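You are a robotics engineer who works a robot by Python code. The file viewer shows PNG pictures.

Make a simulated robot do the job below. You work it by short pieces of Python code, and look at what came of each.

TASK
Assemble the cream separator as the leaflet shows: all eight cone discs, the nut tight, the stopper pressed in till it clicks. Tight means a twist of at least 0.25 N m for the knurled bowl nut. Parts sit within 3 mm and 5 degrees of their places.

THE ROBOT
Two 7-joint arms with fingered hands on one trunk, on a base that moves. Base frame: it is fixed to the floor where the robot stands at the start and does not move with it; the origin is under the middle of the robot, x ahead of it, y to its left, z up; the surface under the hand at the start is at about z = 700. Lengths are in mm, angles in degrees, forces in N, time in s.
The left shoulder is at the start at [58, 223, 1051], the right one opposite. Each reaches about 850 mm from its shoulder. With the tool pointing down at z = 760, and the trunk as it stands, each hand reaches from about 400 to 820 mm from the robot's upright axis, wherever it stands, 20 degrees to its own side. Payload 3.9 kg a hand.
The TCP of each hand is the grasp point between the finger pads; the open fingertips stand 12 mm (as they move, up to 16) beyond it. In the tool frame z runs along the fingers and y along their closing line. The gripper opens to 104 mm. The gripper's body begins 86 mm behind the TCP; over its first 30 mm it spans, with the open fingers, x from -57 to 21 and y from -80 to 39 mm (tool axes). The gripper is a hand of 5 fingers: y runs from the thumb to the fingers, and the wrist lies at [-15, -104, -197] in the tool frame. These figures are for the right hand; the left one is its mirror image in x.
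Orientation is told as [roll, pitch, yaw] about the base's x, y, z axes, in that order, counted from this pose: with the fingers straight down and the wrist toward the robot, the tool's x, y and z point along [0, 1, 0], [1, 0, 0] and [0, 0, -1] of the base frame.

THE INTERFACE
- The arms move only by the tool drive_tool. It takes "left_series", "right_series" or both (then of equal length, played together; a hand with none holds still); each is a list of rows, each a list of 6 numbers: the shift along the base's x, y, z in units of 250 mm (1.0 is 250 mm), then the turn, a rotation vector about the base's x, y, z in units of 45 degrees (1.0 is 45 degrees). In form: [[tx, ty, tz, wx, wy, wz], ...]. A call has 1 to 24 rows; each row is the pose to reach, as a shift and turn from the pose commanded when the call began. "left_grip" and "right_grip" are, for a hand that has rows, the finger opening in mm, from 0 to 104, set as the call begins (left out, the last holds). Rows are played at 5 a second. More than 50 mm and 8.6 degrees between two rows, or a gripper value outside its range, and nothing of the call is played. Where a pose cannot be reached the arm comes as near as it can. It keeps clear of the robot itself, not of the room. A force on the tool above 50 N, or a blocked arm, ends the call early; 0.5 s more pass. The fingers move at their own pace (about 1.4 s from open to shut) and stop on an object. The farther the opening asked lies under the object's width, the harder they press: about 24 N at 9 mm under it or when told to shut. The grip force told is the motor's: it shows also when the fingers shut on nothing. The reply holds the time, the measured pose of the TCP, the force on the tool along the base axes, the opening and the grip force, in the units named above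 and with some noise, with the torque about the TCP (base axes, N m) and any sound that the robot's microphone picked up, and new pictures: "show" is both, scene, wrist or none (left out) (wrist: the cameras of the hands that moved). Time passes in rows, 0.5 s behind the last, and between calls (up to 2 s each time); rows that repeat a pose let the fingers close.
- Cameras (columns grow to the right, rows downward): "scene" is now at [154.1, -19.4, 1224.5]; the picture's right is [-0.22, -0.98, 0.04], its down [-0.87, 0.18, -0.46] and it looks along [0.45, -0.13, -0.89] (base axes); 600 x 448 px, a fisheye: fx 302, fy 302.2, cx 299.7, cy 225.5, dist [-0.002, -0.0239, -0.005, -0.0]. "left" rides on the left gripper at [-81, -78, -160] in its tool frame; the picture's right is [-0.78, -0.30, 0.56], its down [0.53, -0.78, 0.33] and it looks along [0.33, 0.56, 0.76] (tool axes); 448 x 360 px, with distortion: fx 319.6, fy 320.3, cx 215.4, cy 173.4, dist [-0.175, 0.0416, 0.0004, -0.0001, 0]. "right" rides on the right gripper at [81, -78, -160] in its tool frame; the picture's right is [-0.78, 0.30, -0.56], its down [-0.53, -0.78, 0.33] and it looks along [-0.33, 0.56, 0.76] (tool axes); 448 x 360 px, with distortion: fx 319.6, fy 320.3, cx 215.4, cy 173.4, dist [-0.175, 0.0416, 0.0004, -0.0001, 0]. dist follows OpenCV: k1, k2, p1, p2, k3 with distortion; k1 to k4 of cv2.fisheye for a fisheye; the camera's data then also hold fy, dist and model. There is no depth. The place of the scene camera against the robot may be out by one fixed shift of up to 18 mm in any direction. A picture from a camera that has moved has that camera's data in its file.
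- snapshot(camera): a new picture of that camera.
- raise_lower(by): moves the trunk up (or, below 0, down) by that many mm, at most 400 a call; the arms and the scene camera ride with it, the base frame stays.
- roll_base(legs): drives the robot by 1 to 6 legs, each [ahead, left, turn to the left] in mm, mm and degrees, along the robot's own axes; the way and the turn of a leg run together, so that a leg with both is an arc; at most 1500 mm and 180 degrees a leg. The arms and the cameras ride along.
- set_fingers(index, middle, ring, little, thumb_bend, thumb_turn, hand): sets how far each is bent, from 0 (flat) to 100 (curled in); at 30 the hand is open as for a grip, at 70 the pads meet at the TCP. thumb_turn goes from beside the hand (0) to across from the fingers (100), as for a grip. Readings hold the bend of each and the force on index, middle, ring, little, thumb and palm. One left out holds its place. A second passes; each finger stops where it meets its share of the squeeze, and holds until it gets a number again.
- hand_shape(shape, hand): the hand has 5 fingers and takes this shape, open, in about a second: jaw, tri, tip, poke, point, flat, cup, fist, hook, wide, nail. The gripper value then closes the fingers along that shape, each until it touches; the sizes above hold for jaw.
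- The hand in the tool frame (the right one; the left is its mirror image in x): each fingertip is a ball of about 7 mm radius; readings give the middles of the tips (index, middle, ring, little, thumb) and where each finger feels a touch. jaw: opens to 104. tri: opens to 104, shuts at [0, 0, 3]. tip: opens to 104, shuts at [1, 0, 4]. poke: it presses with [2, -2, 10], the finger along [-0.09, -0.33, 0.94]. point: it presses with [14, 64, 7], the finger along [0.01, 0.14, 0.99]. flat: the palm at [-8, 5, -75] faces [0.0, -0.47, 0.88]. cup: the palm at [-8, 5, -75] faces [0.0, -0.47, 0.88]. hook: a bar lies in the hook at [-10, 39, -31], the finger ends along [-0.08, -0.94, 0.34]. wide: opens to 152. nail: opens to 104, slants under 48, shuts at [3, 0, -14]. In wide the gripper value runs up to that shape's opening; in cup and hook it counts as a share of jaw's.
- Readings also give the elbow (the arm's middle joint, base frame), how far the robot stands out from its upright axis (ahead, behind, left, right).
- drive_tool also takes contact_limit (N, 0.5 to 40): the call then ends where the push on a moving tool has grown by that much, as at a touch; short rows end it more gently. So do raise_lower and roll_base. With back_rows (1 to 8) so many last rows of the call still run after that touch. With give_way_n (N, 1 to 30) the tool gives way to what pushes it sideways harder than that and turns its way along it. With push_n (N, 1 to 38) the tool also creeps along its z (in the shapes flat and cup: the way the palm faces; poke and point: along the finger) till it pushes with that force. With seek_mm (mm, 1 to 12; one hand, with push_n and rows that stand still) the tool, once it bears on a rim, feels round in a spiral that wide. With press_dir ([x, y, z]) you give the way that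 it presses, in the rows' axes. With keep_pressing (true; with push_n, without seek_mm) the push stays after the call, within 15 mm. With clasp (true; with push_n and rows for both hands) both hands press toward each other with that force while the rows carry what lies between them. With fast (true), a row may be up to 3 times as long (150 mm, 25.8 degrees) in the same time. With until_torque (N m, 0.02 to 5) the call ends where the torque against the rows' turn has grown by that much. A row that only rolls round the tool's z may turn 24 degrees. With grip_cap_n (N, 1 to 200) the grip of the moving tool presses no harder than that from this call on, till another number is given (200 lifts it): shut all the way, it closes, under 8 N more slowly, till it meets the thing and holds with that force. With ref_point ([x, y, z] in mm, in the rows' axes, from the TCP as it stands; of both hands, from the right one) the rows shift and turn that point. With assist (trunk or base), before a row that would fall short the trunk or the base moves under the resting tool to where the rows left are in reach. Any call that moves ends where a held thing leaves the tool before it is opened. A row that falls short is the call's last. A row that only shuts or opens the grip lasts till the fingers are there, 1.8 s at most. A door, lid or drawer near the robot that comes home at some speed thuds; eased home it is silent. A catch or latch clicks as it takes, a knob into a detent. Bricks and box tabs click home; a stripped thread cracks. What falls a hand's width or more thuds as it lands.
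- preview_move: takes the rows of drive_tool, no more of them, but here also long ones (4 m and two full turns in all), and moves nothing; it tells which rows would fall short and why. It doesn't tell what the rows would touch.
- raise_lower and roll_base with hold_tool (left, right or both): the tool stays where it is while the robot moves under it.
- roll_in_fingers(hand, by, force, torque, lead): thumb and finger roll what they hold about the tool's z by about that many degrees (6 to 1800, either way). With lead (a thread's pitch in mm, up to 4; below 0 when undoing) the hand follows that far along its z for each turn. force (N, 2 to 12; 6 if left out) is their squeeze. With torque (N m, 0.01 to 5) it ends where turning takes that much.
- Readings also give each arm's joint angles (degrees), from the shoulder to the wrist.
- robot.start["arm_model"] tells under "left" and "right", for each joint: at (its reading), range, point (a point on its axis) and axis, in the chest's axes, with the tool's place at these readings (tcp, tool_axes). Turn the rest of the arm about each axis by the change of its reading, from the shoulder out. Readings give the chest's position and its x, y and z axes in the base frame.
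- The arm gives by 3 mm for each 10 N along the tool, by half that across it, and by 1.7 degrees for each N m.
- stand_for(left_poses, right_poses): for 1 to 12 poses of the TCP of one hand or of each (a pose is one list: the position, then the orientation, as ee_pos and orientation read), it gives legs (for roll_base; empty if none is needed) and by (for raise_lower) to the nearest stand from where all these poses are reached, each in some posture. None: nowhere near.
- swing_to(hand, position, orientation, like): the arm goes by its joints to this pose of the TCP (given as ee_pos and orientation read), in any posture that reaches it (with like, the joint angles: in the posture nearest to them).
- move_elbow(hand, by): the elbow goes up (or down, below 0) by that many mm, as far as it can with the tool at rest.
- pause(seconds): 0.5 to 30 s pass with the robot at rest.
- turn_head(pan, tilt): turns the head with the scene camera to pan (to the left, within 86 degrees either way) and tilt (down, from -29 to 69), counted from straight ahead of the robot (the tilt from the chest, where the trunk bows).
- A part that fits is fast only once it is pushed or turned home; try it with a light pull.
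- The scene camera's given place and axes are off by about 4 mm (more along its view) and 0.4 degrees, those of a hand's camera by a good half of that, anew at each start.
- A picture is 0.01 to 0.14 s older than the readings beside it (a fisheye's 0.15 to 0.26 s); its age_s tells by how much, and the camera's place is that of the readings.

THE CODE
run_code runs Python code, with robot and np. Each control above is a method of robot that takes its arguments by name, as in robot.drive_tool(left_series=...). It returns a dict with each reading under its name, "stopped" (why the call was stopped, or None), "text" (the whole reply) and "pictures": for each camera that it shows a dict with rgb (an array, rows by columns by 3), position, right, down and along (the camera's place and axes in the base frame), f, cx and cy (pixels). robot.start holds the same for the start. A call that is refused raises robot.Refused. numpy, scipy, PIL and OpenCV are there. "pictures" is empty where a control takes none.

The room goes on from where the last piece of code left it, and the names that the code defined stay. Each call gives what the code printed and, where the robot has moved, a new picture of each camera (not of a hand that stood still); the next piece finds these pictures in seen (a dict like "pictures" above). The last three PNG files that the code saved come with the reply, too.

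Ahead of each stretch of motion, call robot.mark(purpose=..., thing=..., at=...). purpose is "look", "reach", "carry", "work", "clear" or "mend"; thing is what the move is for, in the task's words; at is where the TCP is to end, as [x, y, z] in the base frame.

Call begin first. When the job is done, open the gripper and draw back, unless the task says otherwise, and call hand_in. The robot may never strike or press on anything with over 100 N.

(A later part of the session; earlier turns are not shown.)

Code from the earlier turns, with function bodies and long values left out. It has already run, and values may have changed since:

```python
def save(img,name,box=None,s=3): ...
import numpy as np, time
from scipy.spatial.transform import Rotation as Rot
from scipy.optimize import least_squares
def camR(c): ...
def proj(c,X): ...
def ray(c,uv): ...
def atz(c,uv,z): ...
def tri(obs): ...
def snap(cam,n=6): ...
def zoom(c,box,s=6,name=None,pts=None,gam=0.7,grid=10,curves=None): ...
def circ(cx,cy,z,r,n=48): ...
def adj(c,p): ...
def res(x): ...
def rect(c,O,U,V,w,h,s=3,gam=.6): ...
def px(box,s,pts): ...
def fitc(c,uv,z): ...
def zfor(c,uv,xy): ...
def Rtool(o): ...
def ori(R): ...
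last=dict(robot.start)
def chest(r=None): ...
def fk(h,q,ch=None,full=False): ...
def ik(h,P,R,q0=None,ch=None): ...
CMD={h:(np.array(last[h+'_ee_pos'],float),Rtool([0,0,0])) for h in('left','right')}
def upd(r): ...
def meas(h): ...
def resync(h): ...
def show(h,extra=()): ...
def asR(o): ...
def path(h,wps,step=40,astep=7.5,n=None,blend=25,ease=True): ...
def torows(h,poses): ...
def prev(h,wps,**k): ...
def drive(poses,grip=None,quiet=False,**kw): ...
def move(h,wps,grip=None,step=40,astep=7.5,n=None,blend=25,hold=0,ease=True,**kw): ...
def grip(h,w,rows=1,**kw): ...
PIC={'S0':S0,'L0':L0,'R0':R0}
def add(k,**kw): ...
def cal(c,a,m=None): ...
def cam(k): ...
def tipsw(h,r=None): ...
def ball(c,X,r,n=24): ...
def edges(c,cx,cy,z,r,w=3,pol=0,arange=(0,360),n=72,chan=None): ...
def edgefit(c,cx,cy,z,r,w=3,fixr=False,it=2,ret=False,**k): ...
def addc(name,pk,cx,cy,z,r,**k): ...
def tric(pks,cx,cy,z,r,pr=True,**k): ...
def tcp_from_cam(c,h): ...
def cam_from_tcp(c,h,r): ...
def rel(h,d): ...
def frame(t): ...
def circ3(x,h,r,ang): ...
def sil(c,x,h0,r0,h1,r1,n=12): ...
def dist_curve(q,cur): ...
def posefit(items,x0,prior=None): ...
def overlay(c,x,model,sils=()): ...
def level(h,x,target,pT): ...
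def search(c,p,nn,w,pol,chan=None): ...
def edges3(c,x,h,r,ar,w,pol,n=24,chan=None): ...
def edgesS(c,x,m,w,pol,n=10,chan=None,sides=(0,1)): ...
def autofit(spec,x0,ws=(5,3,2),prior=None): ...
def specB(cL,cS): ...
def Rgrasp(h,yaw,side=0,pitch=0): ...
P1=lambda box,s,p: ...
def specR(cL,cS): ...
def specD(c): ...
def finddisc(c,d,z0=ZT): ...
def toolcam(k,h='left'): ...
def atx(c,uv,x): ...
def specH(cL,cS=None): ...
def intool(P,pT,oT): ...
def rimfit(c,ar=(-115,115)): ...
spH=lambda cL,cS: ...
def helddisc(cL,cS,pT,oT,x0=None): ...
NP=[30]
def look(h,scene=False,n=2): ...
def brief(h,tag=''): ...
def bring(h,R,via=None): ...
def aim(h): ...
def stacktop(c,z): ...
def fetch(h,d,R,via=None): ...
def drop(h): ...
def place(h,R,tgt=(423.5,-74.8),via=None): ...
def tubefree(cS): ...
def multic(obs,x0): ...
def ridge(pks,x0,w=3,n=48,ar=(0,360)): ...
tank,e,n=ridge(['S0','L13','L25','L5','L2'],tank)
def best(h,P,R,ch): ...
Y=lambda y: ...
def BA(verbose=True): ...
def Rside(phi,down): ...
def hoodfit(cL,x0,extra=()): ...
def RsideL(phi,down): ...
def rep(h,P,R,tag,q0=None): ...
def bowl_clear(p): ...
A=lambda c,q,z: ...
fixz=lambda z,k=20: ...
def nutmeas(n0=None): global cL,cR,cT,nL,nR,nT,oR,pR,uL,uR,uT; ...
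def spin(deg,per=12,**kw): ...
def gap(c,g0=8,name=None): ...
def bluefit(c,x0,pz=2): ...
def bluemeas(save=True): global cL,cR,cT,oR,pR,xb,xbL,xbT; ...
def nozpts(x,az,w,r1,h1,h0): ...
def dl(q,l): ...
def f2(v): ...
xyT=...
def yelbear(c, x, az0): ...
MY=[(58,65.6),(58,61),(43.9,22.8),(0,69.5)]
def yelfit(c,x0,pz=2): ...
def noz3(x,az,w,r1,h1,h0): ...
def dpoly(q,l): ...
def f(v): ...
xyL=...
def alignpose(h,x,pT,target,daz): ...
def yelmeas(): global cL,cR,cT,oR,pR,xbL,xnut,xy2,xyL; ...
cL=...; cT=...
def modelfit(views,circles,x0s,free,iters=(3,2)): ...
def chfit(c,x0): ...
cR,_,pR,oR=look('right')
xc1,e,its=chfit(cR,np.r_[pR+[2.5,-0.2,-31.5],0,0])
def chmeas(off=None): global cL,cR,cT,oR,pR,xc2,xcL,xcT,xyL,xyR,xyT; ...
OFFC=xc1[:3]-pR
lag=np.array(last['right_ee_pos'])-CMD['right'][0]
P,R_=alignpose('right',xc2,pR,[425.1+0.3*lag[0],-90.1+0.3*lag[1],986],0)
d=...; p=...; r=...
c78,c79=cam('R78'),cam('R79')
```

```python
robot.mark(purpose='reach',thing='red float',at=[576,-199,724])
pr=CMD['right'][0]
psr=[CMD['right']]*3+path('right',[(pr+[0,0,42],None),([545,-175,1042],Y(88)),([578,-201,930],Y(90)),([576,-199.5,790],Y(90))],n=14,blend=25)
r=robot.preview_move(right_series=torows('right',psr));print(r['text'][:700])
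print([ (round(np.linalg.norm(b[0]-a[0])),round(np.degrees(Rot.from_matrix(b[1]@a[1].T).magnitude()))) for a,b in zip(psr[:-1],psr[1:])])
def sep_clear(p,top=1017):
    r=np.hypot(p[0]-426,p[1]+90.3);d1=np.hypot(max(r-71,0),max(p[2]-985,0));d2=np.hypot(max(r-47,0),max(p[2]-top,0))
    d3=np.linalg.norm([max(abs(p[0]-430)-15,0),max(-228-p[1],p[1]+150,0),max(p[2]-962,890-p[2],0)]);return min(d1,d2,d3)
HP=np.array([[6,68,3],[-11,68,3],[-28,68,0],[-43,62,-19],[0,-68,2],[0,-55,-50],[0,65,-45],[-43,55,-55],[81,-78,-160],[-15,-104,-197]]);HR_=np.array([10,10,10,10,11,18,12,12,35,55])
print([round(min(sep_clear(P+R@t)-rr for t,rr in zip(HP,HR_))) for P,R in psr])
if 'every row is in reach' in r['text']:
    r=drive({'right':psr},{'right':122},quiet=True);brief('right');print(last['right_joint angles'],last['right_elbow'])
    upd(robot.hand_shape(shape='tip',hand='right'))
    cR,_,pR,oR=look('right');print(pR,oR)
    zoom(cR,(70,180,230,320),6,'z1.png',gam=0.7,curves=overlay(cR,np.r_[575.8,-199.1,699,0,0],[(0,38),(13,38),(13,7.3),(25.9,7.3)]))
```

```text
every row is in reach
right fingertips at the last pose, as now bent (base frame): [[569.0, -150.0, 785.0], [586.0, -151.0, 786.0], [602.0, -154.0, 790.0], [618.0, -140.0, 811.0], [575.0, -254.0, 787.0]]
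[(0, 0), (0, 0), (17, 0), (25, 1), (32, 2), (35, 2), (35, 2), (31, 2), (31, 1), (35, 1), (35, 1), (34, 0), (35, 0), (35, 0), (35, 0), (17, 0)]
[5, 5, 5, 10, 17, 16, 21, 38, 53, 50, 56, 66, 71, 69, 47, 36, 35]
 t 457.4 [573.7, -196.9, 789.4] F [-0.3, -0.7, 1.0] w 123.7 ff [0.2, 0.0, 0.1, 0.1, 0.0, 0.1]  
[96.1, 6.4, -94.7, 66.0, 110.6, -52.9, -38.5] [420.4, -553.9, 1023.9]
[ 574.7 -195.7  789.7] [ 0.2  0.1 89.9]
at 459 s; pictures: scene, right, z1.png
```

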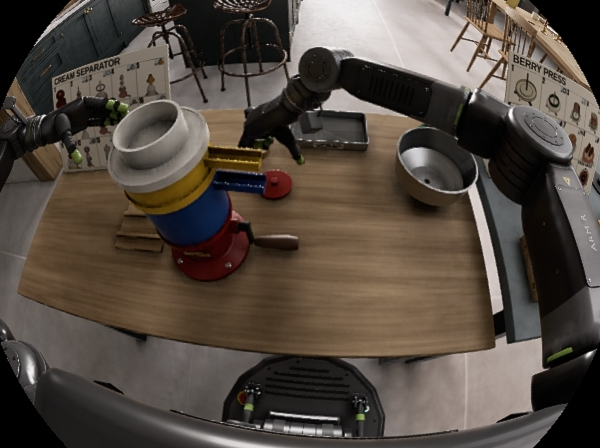

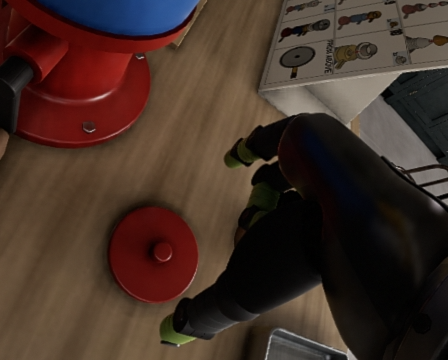

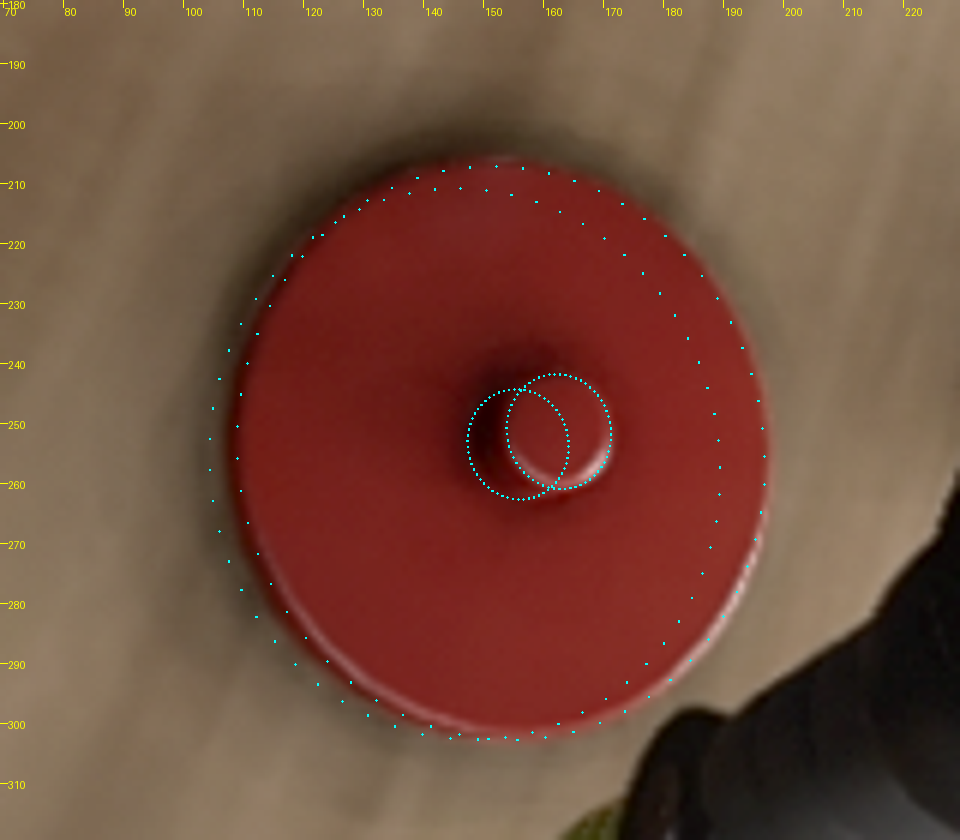

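```python
ch_=(1,-0.5,-0.5)
circles=[[13,38.3,{0:((90,270),0),1:((90,270),0)}],[25.9,7.6,{0:((60,300),0),1:((60,300),0)}]]
xs,MF=modelfit([cR,c78],circles,[[575.8,-199.1,699,0,0],[575.8,-199.1,699,0,0]],[(0,0),(0,1),(1,0),(1,1)],iters=(2.5,2))
kn=tri([(cR,(162.7,251.5)),(c78,(75.5,296.7))]) if False else None
xf=xs[0];print(xf[:2]-pR[:2])
lag=np.array(last['right_ee_pos'])-CMD['right'][0];p=CMD['right'][0]
tg=np.r_[p[:2]+(xf[:2]-pR[:2])+0.5*lag[:2]+[0.6,0],742.];print(tg,lag)
r=move('right',[([tg[0],tg[1],765],None),(tg,None)],grip=30,n=5,quiet=True);brief('right')
cR,_,pR,oR=look('right');print(pR,last['right_fingertips'])
xf2,e,its=autofit([(cR,('c',MF[0][0],MF[0][1]),(-150,-20),0),(cR,('c',MF[0][0],MF[0][1]),(100,200),0),(cR,('c',0,MF[0][1]-0.5),(-50,50),0)],xf,ws=(5,3,2),prior=fixz(699,1));print(xf2,e,xf2[:3]-pR)
zoom(cR,(100,160,260,320),6,'z1.png',gam=0.7,curves=overlay(cR,xf2,MF+[(MF[0][0],7.6),(0,38)]))
```

```text
[array([ 577.1, -197.6,  699.3]), array([ 576.2, -199.3,  698.7])] [[11.6 37.4]
 [22.3  7.6]] 0.559663639825028
[ 2.4 -1.8]
[ 578.  -200.1  742. ] [-2.   2.5 -0.3]
 t 462.3 [577.6, -199.7, 741.8] F [0.0, 0.4, -0.4] w 28.7 ff [0.0, 0.0, 0.0, 0.1, 0.0, 0.1]  
[ 576.8 -198.1  740.1] [[-0.7, 20.1, 4.0], [-8.7, -4.4, -48.7], [-24.9, -6.4, -56.3], [-36.3, -8.2, -61.7], [-0.8, -20.9, 1.2]]
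[ 575.3 -196.7  698.4   -0.     0. ] 0.972404192585032 [ -1.5   1.5 -41.7]
at 463 s; pictures: scene, right, z1.png
```

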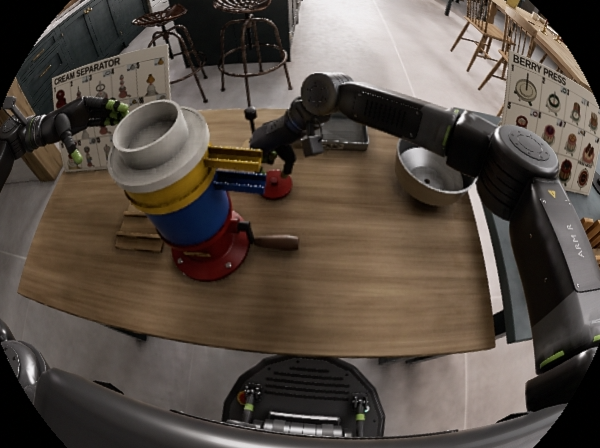

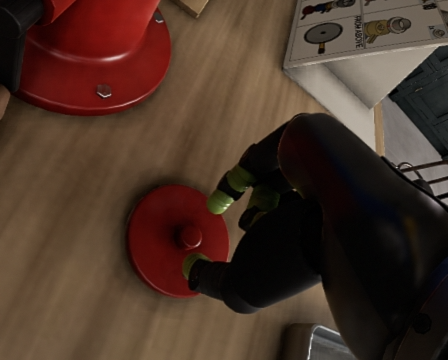

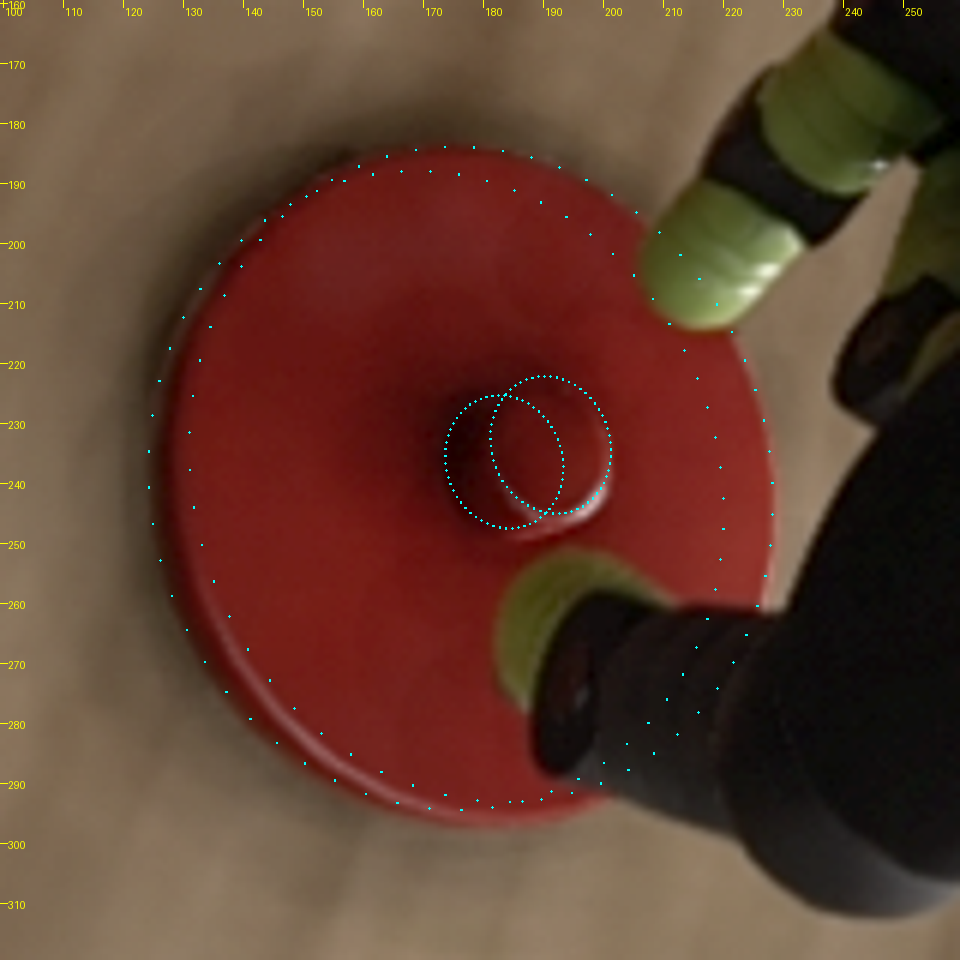

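```python
def tri2(obs):
    s=least_squares(lambda P:np.concatenate([proj(c,P[None])[0]-q for c,q in obs]),np.r_[576.,-199,724]);return s.x,s.fun
kprev=[k for k in PIC if k[0]=='R'][-2];cP=cam(kprev)
zoom(cR,(165,210,215,260),16,'z1.png',gam=0.5);zoom(cam('L111'),(200,195,235,230),20,'z2.png',gam=0.6);zoom(cam('R133') if 'R133' in PIC else cam('R131'),(150,80,240,170),9,'z3.png',gam=0.6)
print([k for k in PIC if k[0]=='R'][-14:])
print(tri2([(cR,(190.8,235.2)),(cP,(162.7,251.5)),(c78,(75.5,296.7)),(cT,(273.5,178.6))]))
```

```text
['R122', 'R123', 'R124', 'R125', 'R127', 'R129', 'R131', 'R133', 'R134', 'R135', 'R137', 'R139', 'R141', 'R142']
(array([ 575.7, -199.1,  723.3]), array([ 1.9,  1.2, -0.9,  0.1, -1.2,  0. ,  0.3,  0.5]))
at 463 s; pictures: z1.png, z2.png, z3.png
```

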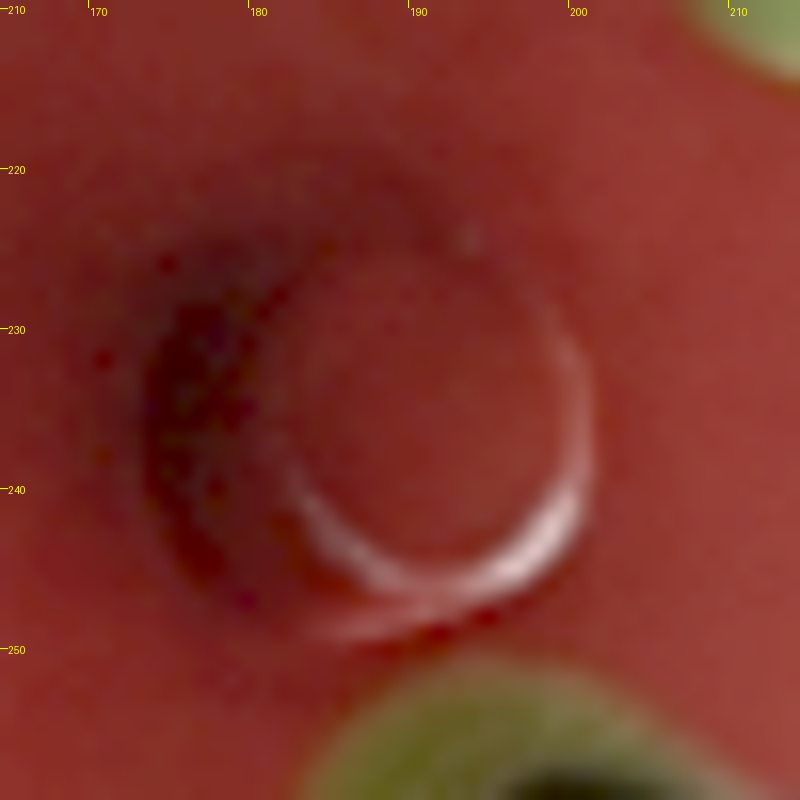

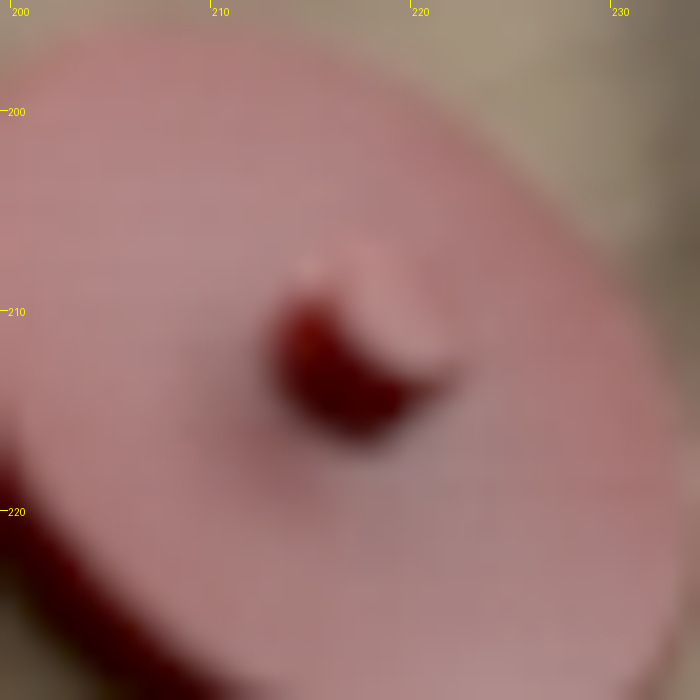

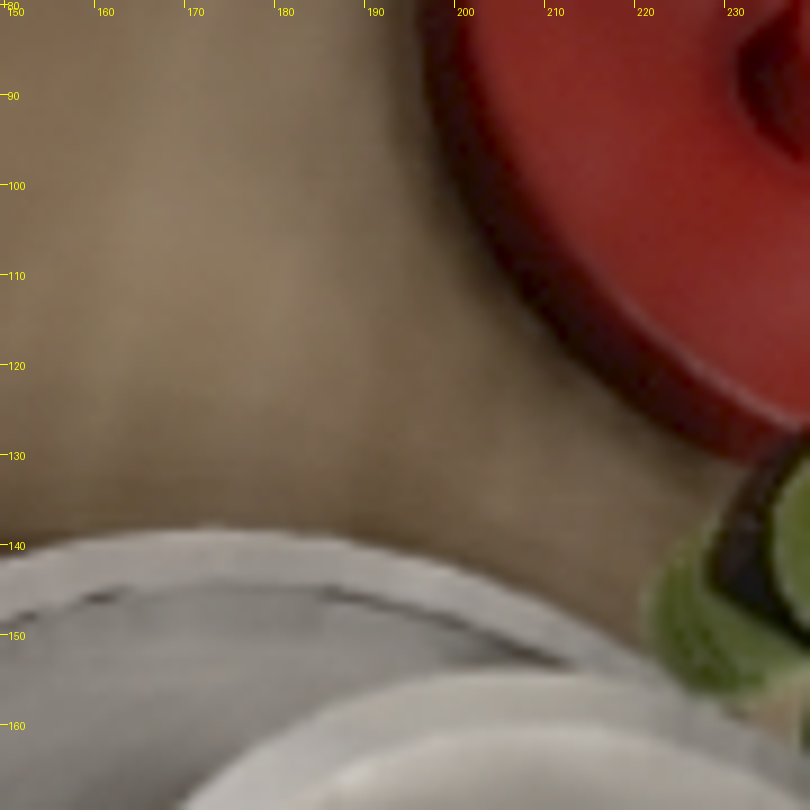

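```python
g=A(cR,(191.3,235.6),723);d=g[:2]-pR[:2]-[0.5,-0.3];print(g,d)
p=CMD['right'][0]
r=move('right',[([p[0]+d[0],p[1]+d[1],732],None),([p[0]+d[0],p[1]+d[1],722.5],None)],n=4,ease=False,contact_limit=2,quiet=True);brief('right','down');print(last['right_touch'])
if r['stopped']: CMD['right']=(CMD['right'][0]+[0,0,0.6],CMD['right'][1])
cR,_,pR,oR=look('right');print(pR)
if last['right_ee_pos'][2]<726:
    r=grip('right',0,rows=2,grip_cap_n=10,quiet=True);brief('right','grip');print(last['right_touch'],last['right_fingertips'],last['right_finger_force'])
cR,_,pR,oR=look('right');zoom(cR,(120,160,280,320),6,'z1.png',gam=0.6)
```

```text
[ 574.7 -199.   723. ] [-2.7 -0.5]
down t 466.1 [573.1, -200.0, 723.7] F [0.8, 0.7, 1.1] w 31.2 ff [1.2, 0.0, 0.1, 0.0, 0.1, 0.0] stopped in row 4 (right hand): the force on the tool changed by as much as was asked; the commanded pose now lies on the row's line, as far along as the tool got 
[[2.8, 23.6, 12.0], None, None, None, None]
[ 573.5 -198.5  723.2]
grip t 468.0 [573.1, -200.2, 723.8] F [-0.1, -0.2, 0.9] w 12.3 ff [4.6, 0.0, 0.1, 0.0, 4.5, 0.0]  
[[1.0, 6.6, 5.2], None, None, None, [0.1, -10.8, 2.6]] [[0.9, 10.0, 3.9], [-8.9, -4.1, -47.5], [-24.9, -6.4, -56.3], [-36.6, -8.0, -63.2], [0.9, -16.4, 2.9]] 10.1
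at 468 s; pictures: scene, right, z1.png
```

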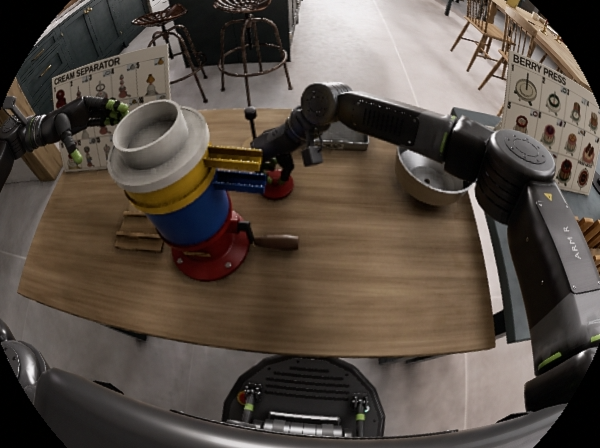

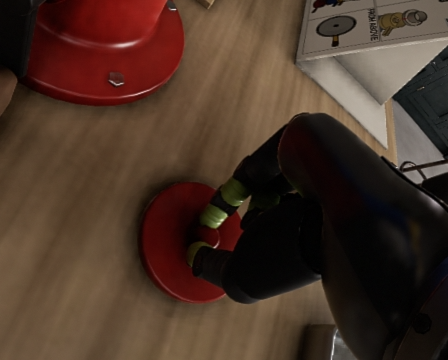

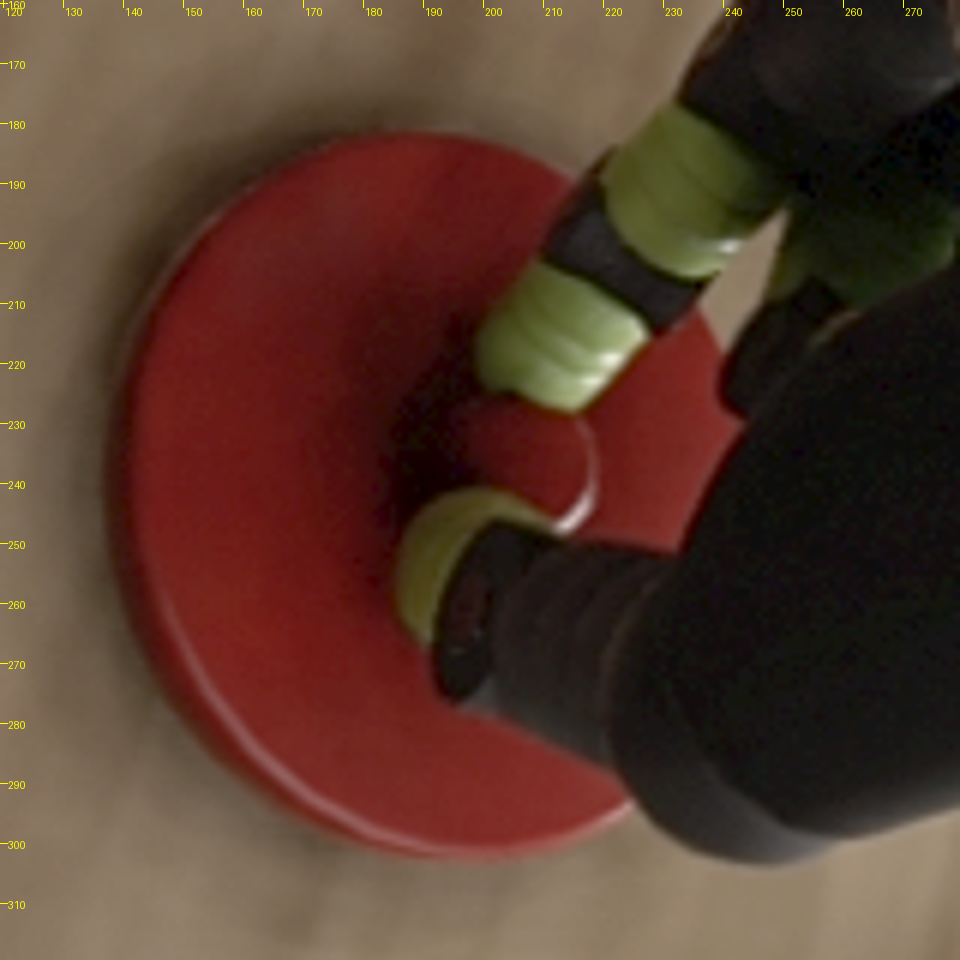

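```python
robot.mark(purpose='carry',thing='red float',at=[426,-88,1007])
def flfit(c,x0,pz=1):
    return autofit([(c,('c',12,37.6),(-130,-50),0),(c,('c',12,37.6),(45,95),0),(c,('c',1,37.6),(-35,35),0)],x0,ws=(5,3,2),prior=lambda x:[(x[2]-x0[2])*pz,x[3]*.1,x[4]*.1])
xf0,e,its=flfit(cR,np.r_[pR+[0.5,-2.5,-24.3],0,0]);print('table',xf0,e,xf0[:3]-pR)
p=CMD['right'][0]
r=move('right',[(p+[0,0,36],None)],n=3,quiet=True);brief('right','lift')
cR,_,pR,oR=look('right');xf1,e,its=flfit(cR,np.r_[pR+[0.5,-2.5,-24.6],0,0]);print(xf1,e,xf1[:3]-pR,oR)
zoom(cR,(120,160,280,320),6,'z1.png',gam=0.6,curves=overlay(cR,xf1,[(12,37.6),(1,37.6),(24,7.6)]))
if not r['stopped'] and last['right_grip_width']>6 and np.hypot(*xf1[3:5])<8:
    off=xf1[:3]-pR;P=np.r_[np.array([425.6,-89.8])-off[:2],1052]
    wr=[([575,-199,930],None),([548,-180,1058],None),(P+[0,0,6],None),(P,None)]
    pv=prev('right',wr,step=36,blend=40)
    if 'every row is in reach' in pv['text']:
        r=move('right',wr,step=36,blend=40,quiet=True);brief('right','over')
        cR,_,pR,oR=look('right');xf2,e,its=flfit(cR,np.r_[pR+off,xf1[3:5]]);print(xf2,e,xf2[:3]-pR,oR,CMD['right'][0])
        xcR,e,its=autofit([(cR,('c',45.2,46.3),(-100,70),0),(cR,('c',44.5,42),(-100,70),0),(cR,('c',13.5,70.8),(-100,80),0)],np.r_[425.6,-89.8,971,0,0],ws=(4,2),prior=fixz(971,.5));print('cup',xcR,e)
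        zoom(cR,(60,130,290,350),4,'z2.png',gam=0.7,curves=overlay(cR,xf2,[(12,37.6),(1,37.6)])+overlay(cR,xcR,[(45.2,46.3),(44.5,42),(13.5,70.8)]))
```

```text
table [ 574.  -201.7  701.    -0.1    0.9] 0.5893201701320595 [  0.6  -3.  -22.1]
lift t 470.6 [574.1, -198.5, 760.6] F [0.0, -0.6, -0.4] w 11.3 ff [8.1, 0.0, 0.0, 0.0, 8.3, 0.1]  
[ 576.  -201.   738.6    0.5    1. ] 0.5892063070845831 [  1.   -2.6 -22.2] [ 0.2  0.2 90.1]
every row is in reach
right fingertips at the last pose, as now bent (base frame): [[425.0, -77.0, 1048.0], [434.0, -89.0, 1111.0], [451.0, -92.0, 1118.0], [463.0, -92.0, 1122.0], [426.0, -102.0, 1049.0]]
over t 475.4 [427.7, -87.0, 1052.4] F [0.2, 0.2, 0.0] w 10.0 ff [8.1, 0.0, 0.0, 0.1, 8.1, 0.0]  
[ 427.3  -89.4 1029.3    0.9    2.5] 0.5949532009221217 [  0.5  -3.  -21.9] [ 0.2  0.2 90. ] [ 424.6  -87.2 1052. ]
cup [424.9 -90.6 970.4   0.    0. ] 0.618080265202931
at 476 s; pictures: scene, right, z1.png, z2.png
```

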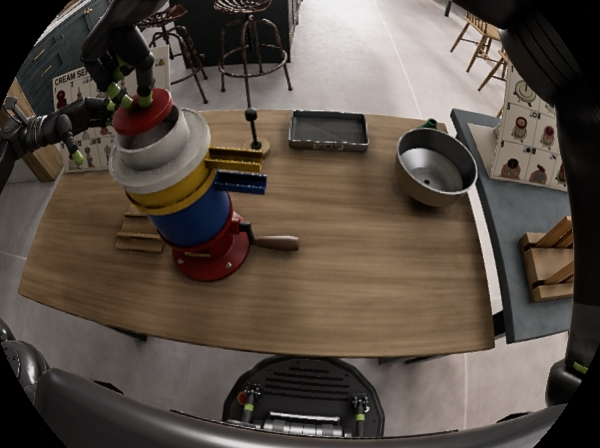

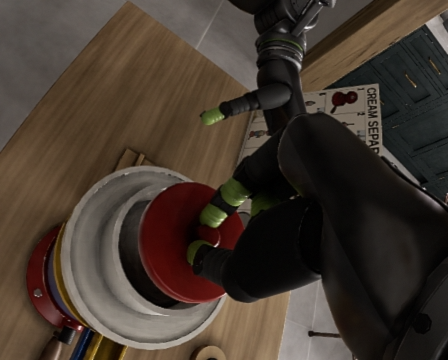

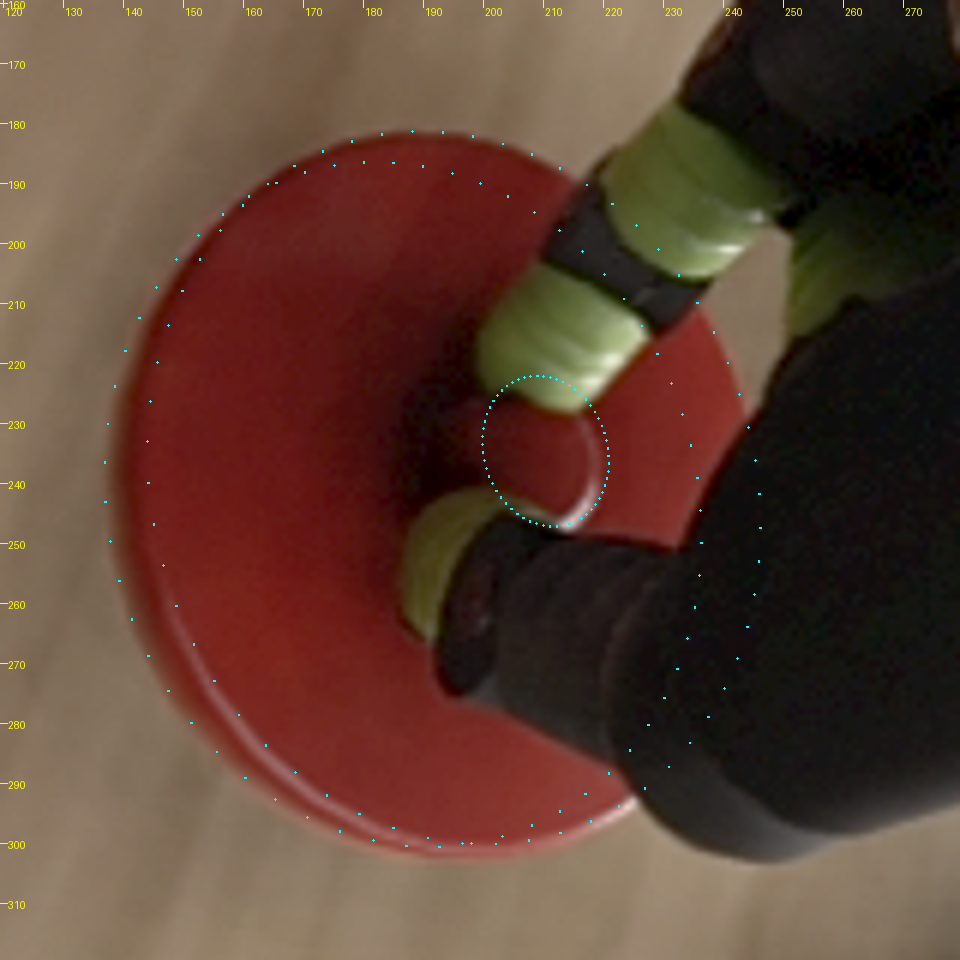

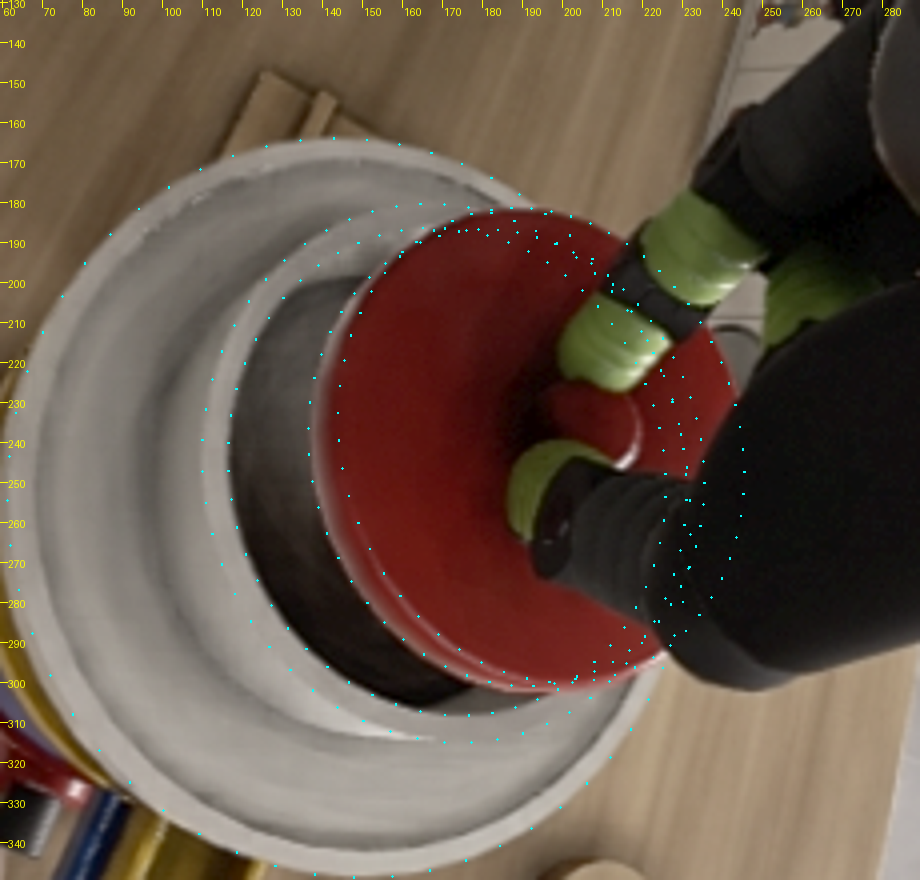

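```python
p=CMD['right'][0];q=p+[-2.2,-2.2,0]
r=move('right',[([q[0],q[1],1045],None)],n=2,ease=False,quiet=True)
r=move('right',[([q[0],q[1],1028],None)],n=2,ease=False,contact_limit=2,quiet=True);brief('right')
def flmeas():
    global cR,cT,pR,xf2,xcR,xfT,xcT
    cR,_,pR,oR=look('right');k='T%d'%NP[0];PIC[k]=snap('scene',3);cT=cam(k)
    xf2,e,its=autofit([(cR,('c',12,38),(-130,-50),0),(cR,('c',12,38),(60,95),0),(cR,('c',24,7.4),(90,170),0)],np.r_[pR+[1.6,-1.9,-24.5],0,0],ws=(3,2),prior=lambda x:[(x[2]-pR[2]+24.5)*5,x[3]*.5,x[4]*.5]);print('R float',xf2,round(e,2),xf2[:3]-pR,CMD['right'][0],last['right_ee_pos'])
    xcR,e,its=autofit([(cR,('c',45.2,46.3),(-120,70),0),(cR,('c',44.5,42),(-120,70),0),(cR,('c',13.5,70.8),(-100,80),0)],np.r_[425.6,-89.8,971,0,0],ws=(4,2),prior=fixz(971,.5));print('R cup',xcR,round(e,2))
    zoom(cR,(100,140,280,330),5,'z1.png',gam=0.7,curves=overlay(cR,xf2,[(12,38),(24,7.4)])+overlay(cR,xcR,[(45.2,46.3),(44.5,42)]))
    xcT,e,its=autofit([(cT,('c',0,70.8),(-85,85),0),(cT,('c',45.2,46.3),(-100,100),0)],np.r_[425,-90,971,0,0],ws=(4,2),prior=fixz(971));print('T cup',xcT,round(e,2))
    zoom(cT,(100,80,200,165),10,'z2.png',gam=0.7,curves=overlay(cT,np.r_[xcT[:2],xf2[2],0,0],[(12,38),(24,7.4)])+overlay(cT,xcT,[(45.2,46.3)]))
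flmeas()
```

```text
t 479.7 [424.9, -88.7, 1027.5] F [0.8, 0.3, -0.3] w 10.0 ff [8.0, 0.0, 0.0, 0.0, 8.2, 0.1]  
R float [ 425.5  -91.8 1005.7   -0.5    0.8] 1.7 [  0.6  -3.6 -21.9] [ 422.4  -89.4 1028. ] [424.9, -88.7, 1027.5]
R cup [425.8 -90.3 970.6   0.   -0. ] 0.43
T cup [424.3 -90.8 971.    0.    0. ] 0.3
at 480 s; pictures: scene, right, z1.png, z2.png
```

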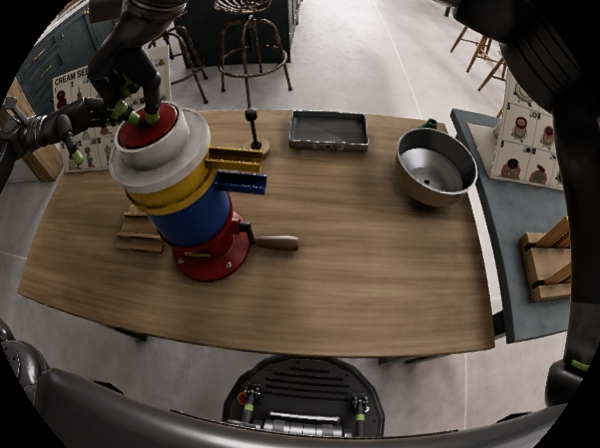

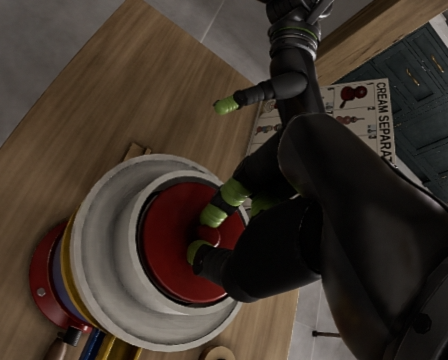

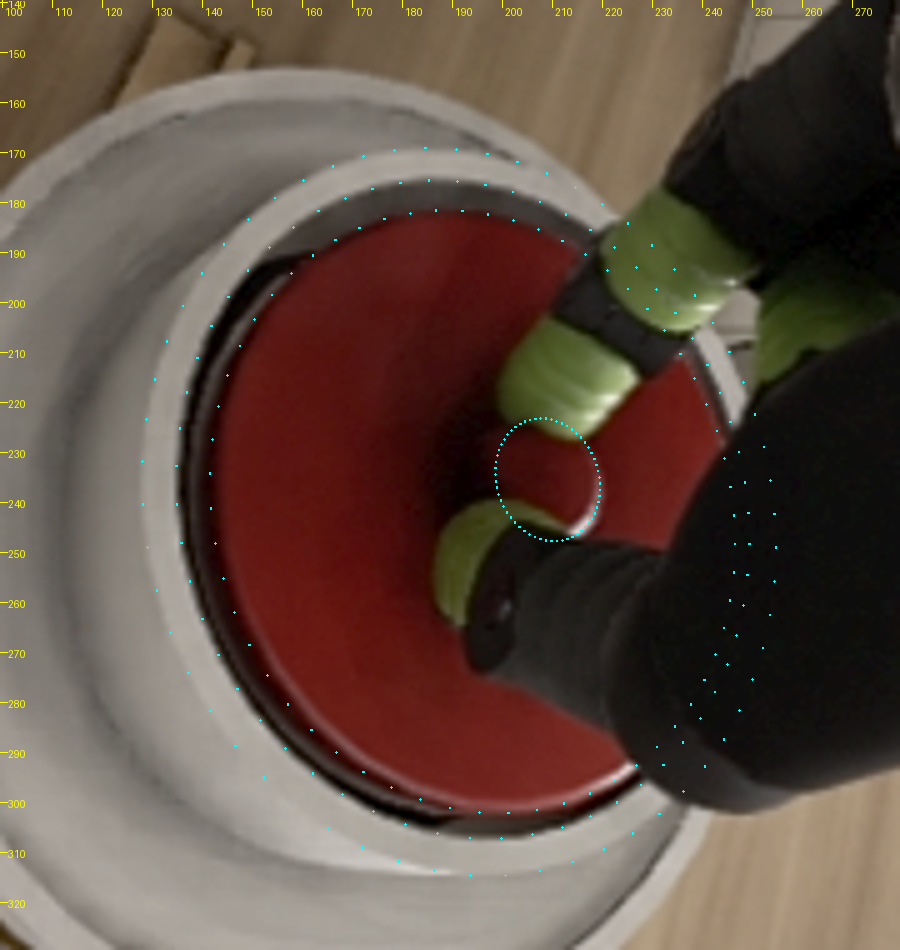

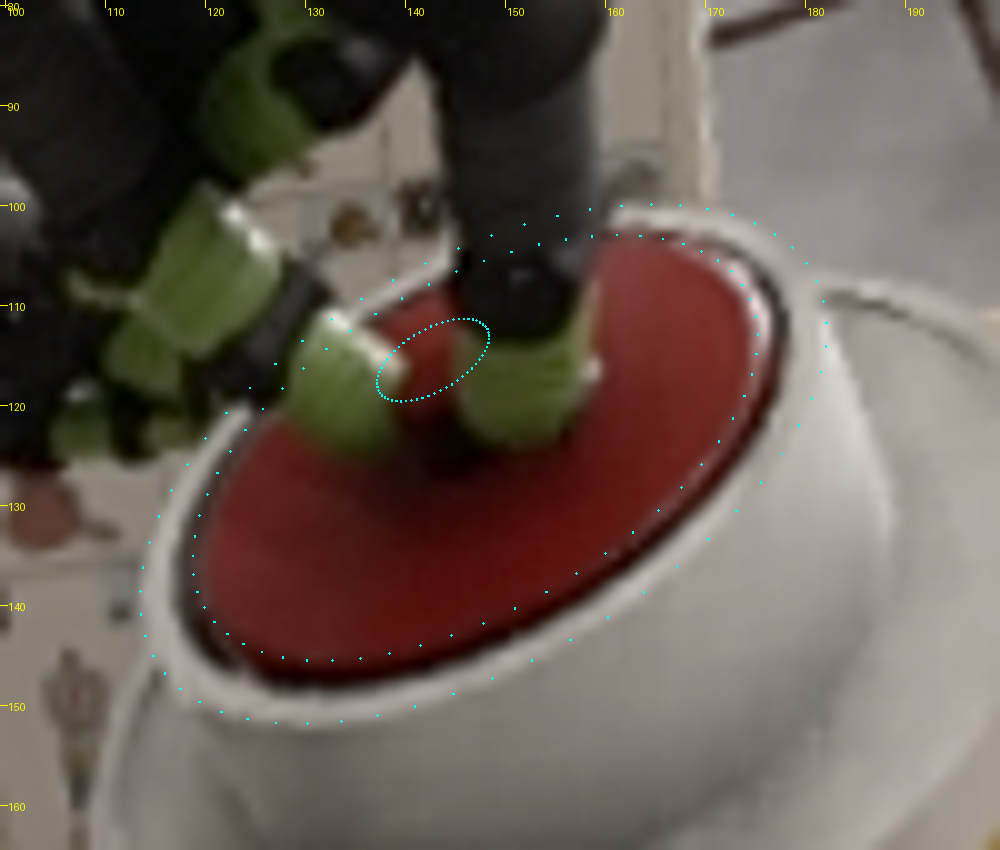

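```python
p=CMD['right'][0];q=p+[0.6,0.4,0]
r=move('right',[([q[0],q[1],1018],None),([q[0],q[1],1001],None)],n=6,ease=False,contact_limit=2.5,quiet=True);brief('right');print(last['right_touch'])
flmeas()
```

```text
t 484.2 [425.7, -88.8, 1006.5] F [0.2, 0.0, 0.9] w 10.2 ff [10.5, 0.1, 0.0, 0.1, 9.0, 0.1] stopped in row 6 (right hand): the force on the tool changed by as much as was asked; the commanded pose now lies on the row's line, as far along as the tool got 
[[1.4, 7.0, 6.2], None, None, None, [-1.0, -9.3, 2.6]]
R float [428.  -89.5 983.6  -0.1  -0.9] 1.0 [  1.8  -2.1 -23.6] [ 425.7  -88.8 1006.5] [425.7, -88.8, 1006.5]
R cup [426.5 -89.5 971.5   0.   -0. ] 0.52
T cup [424.2 -90.9 971.   -0.    0. ] 0.39
at 485 s; pictures: scene, right, z1.png, z2.png
```

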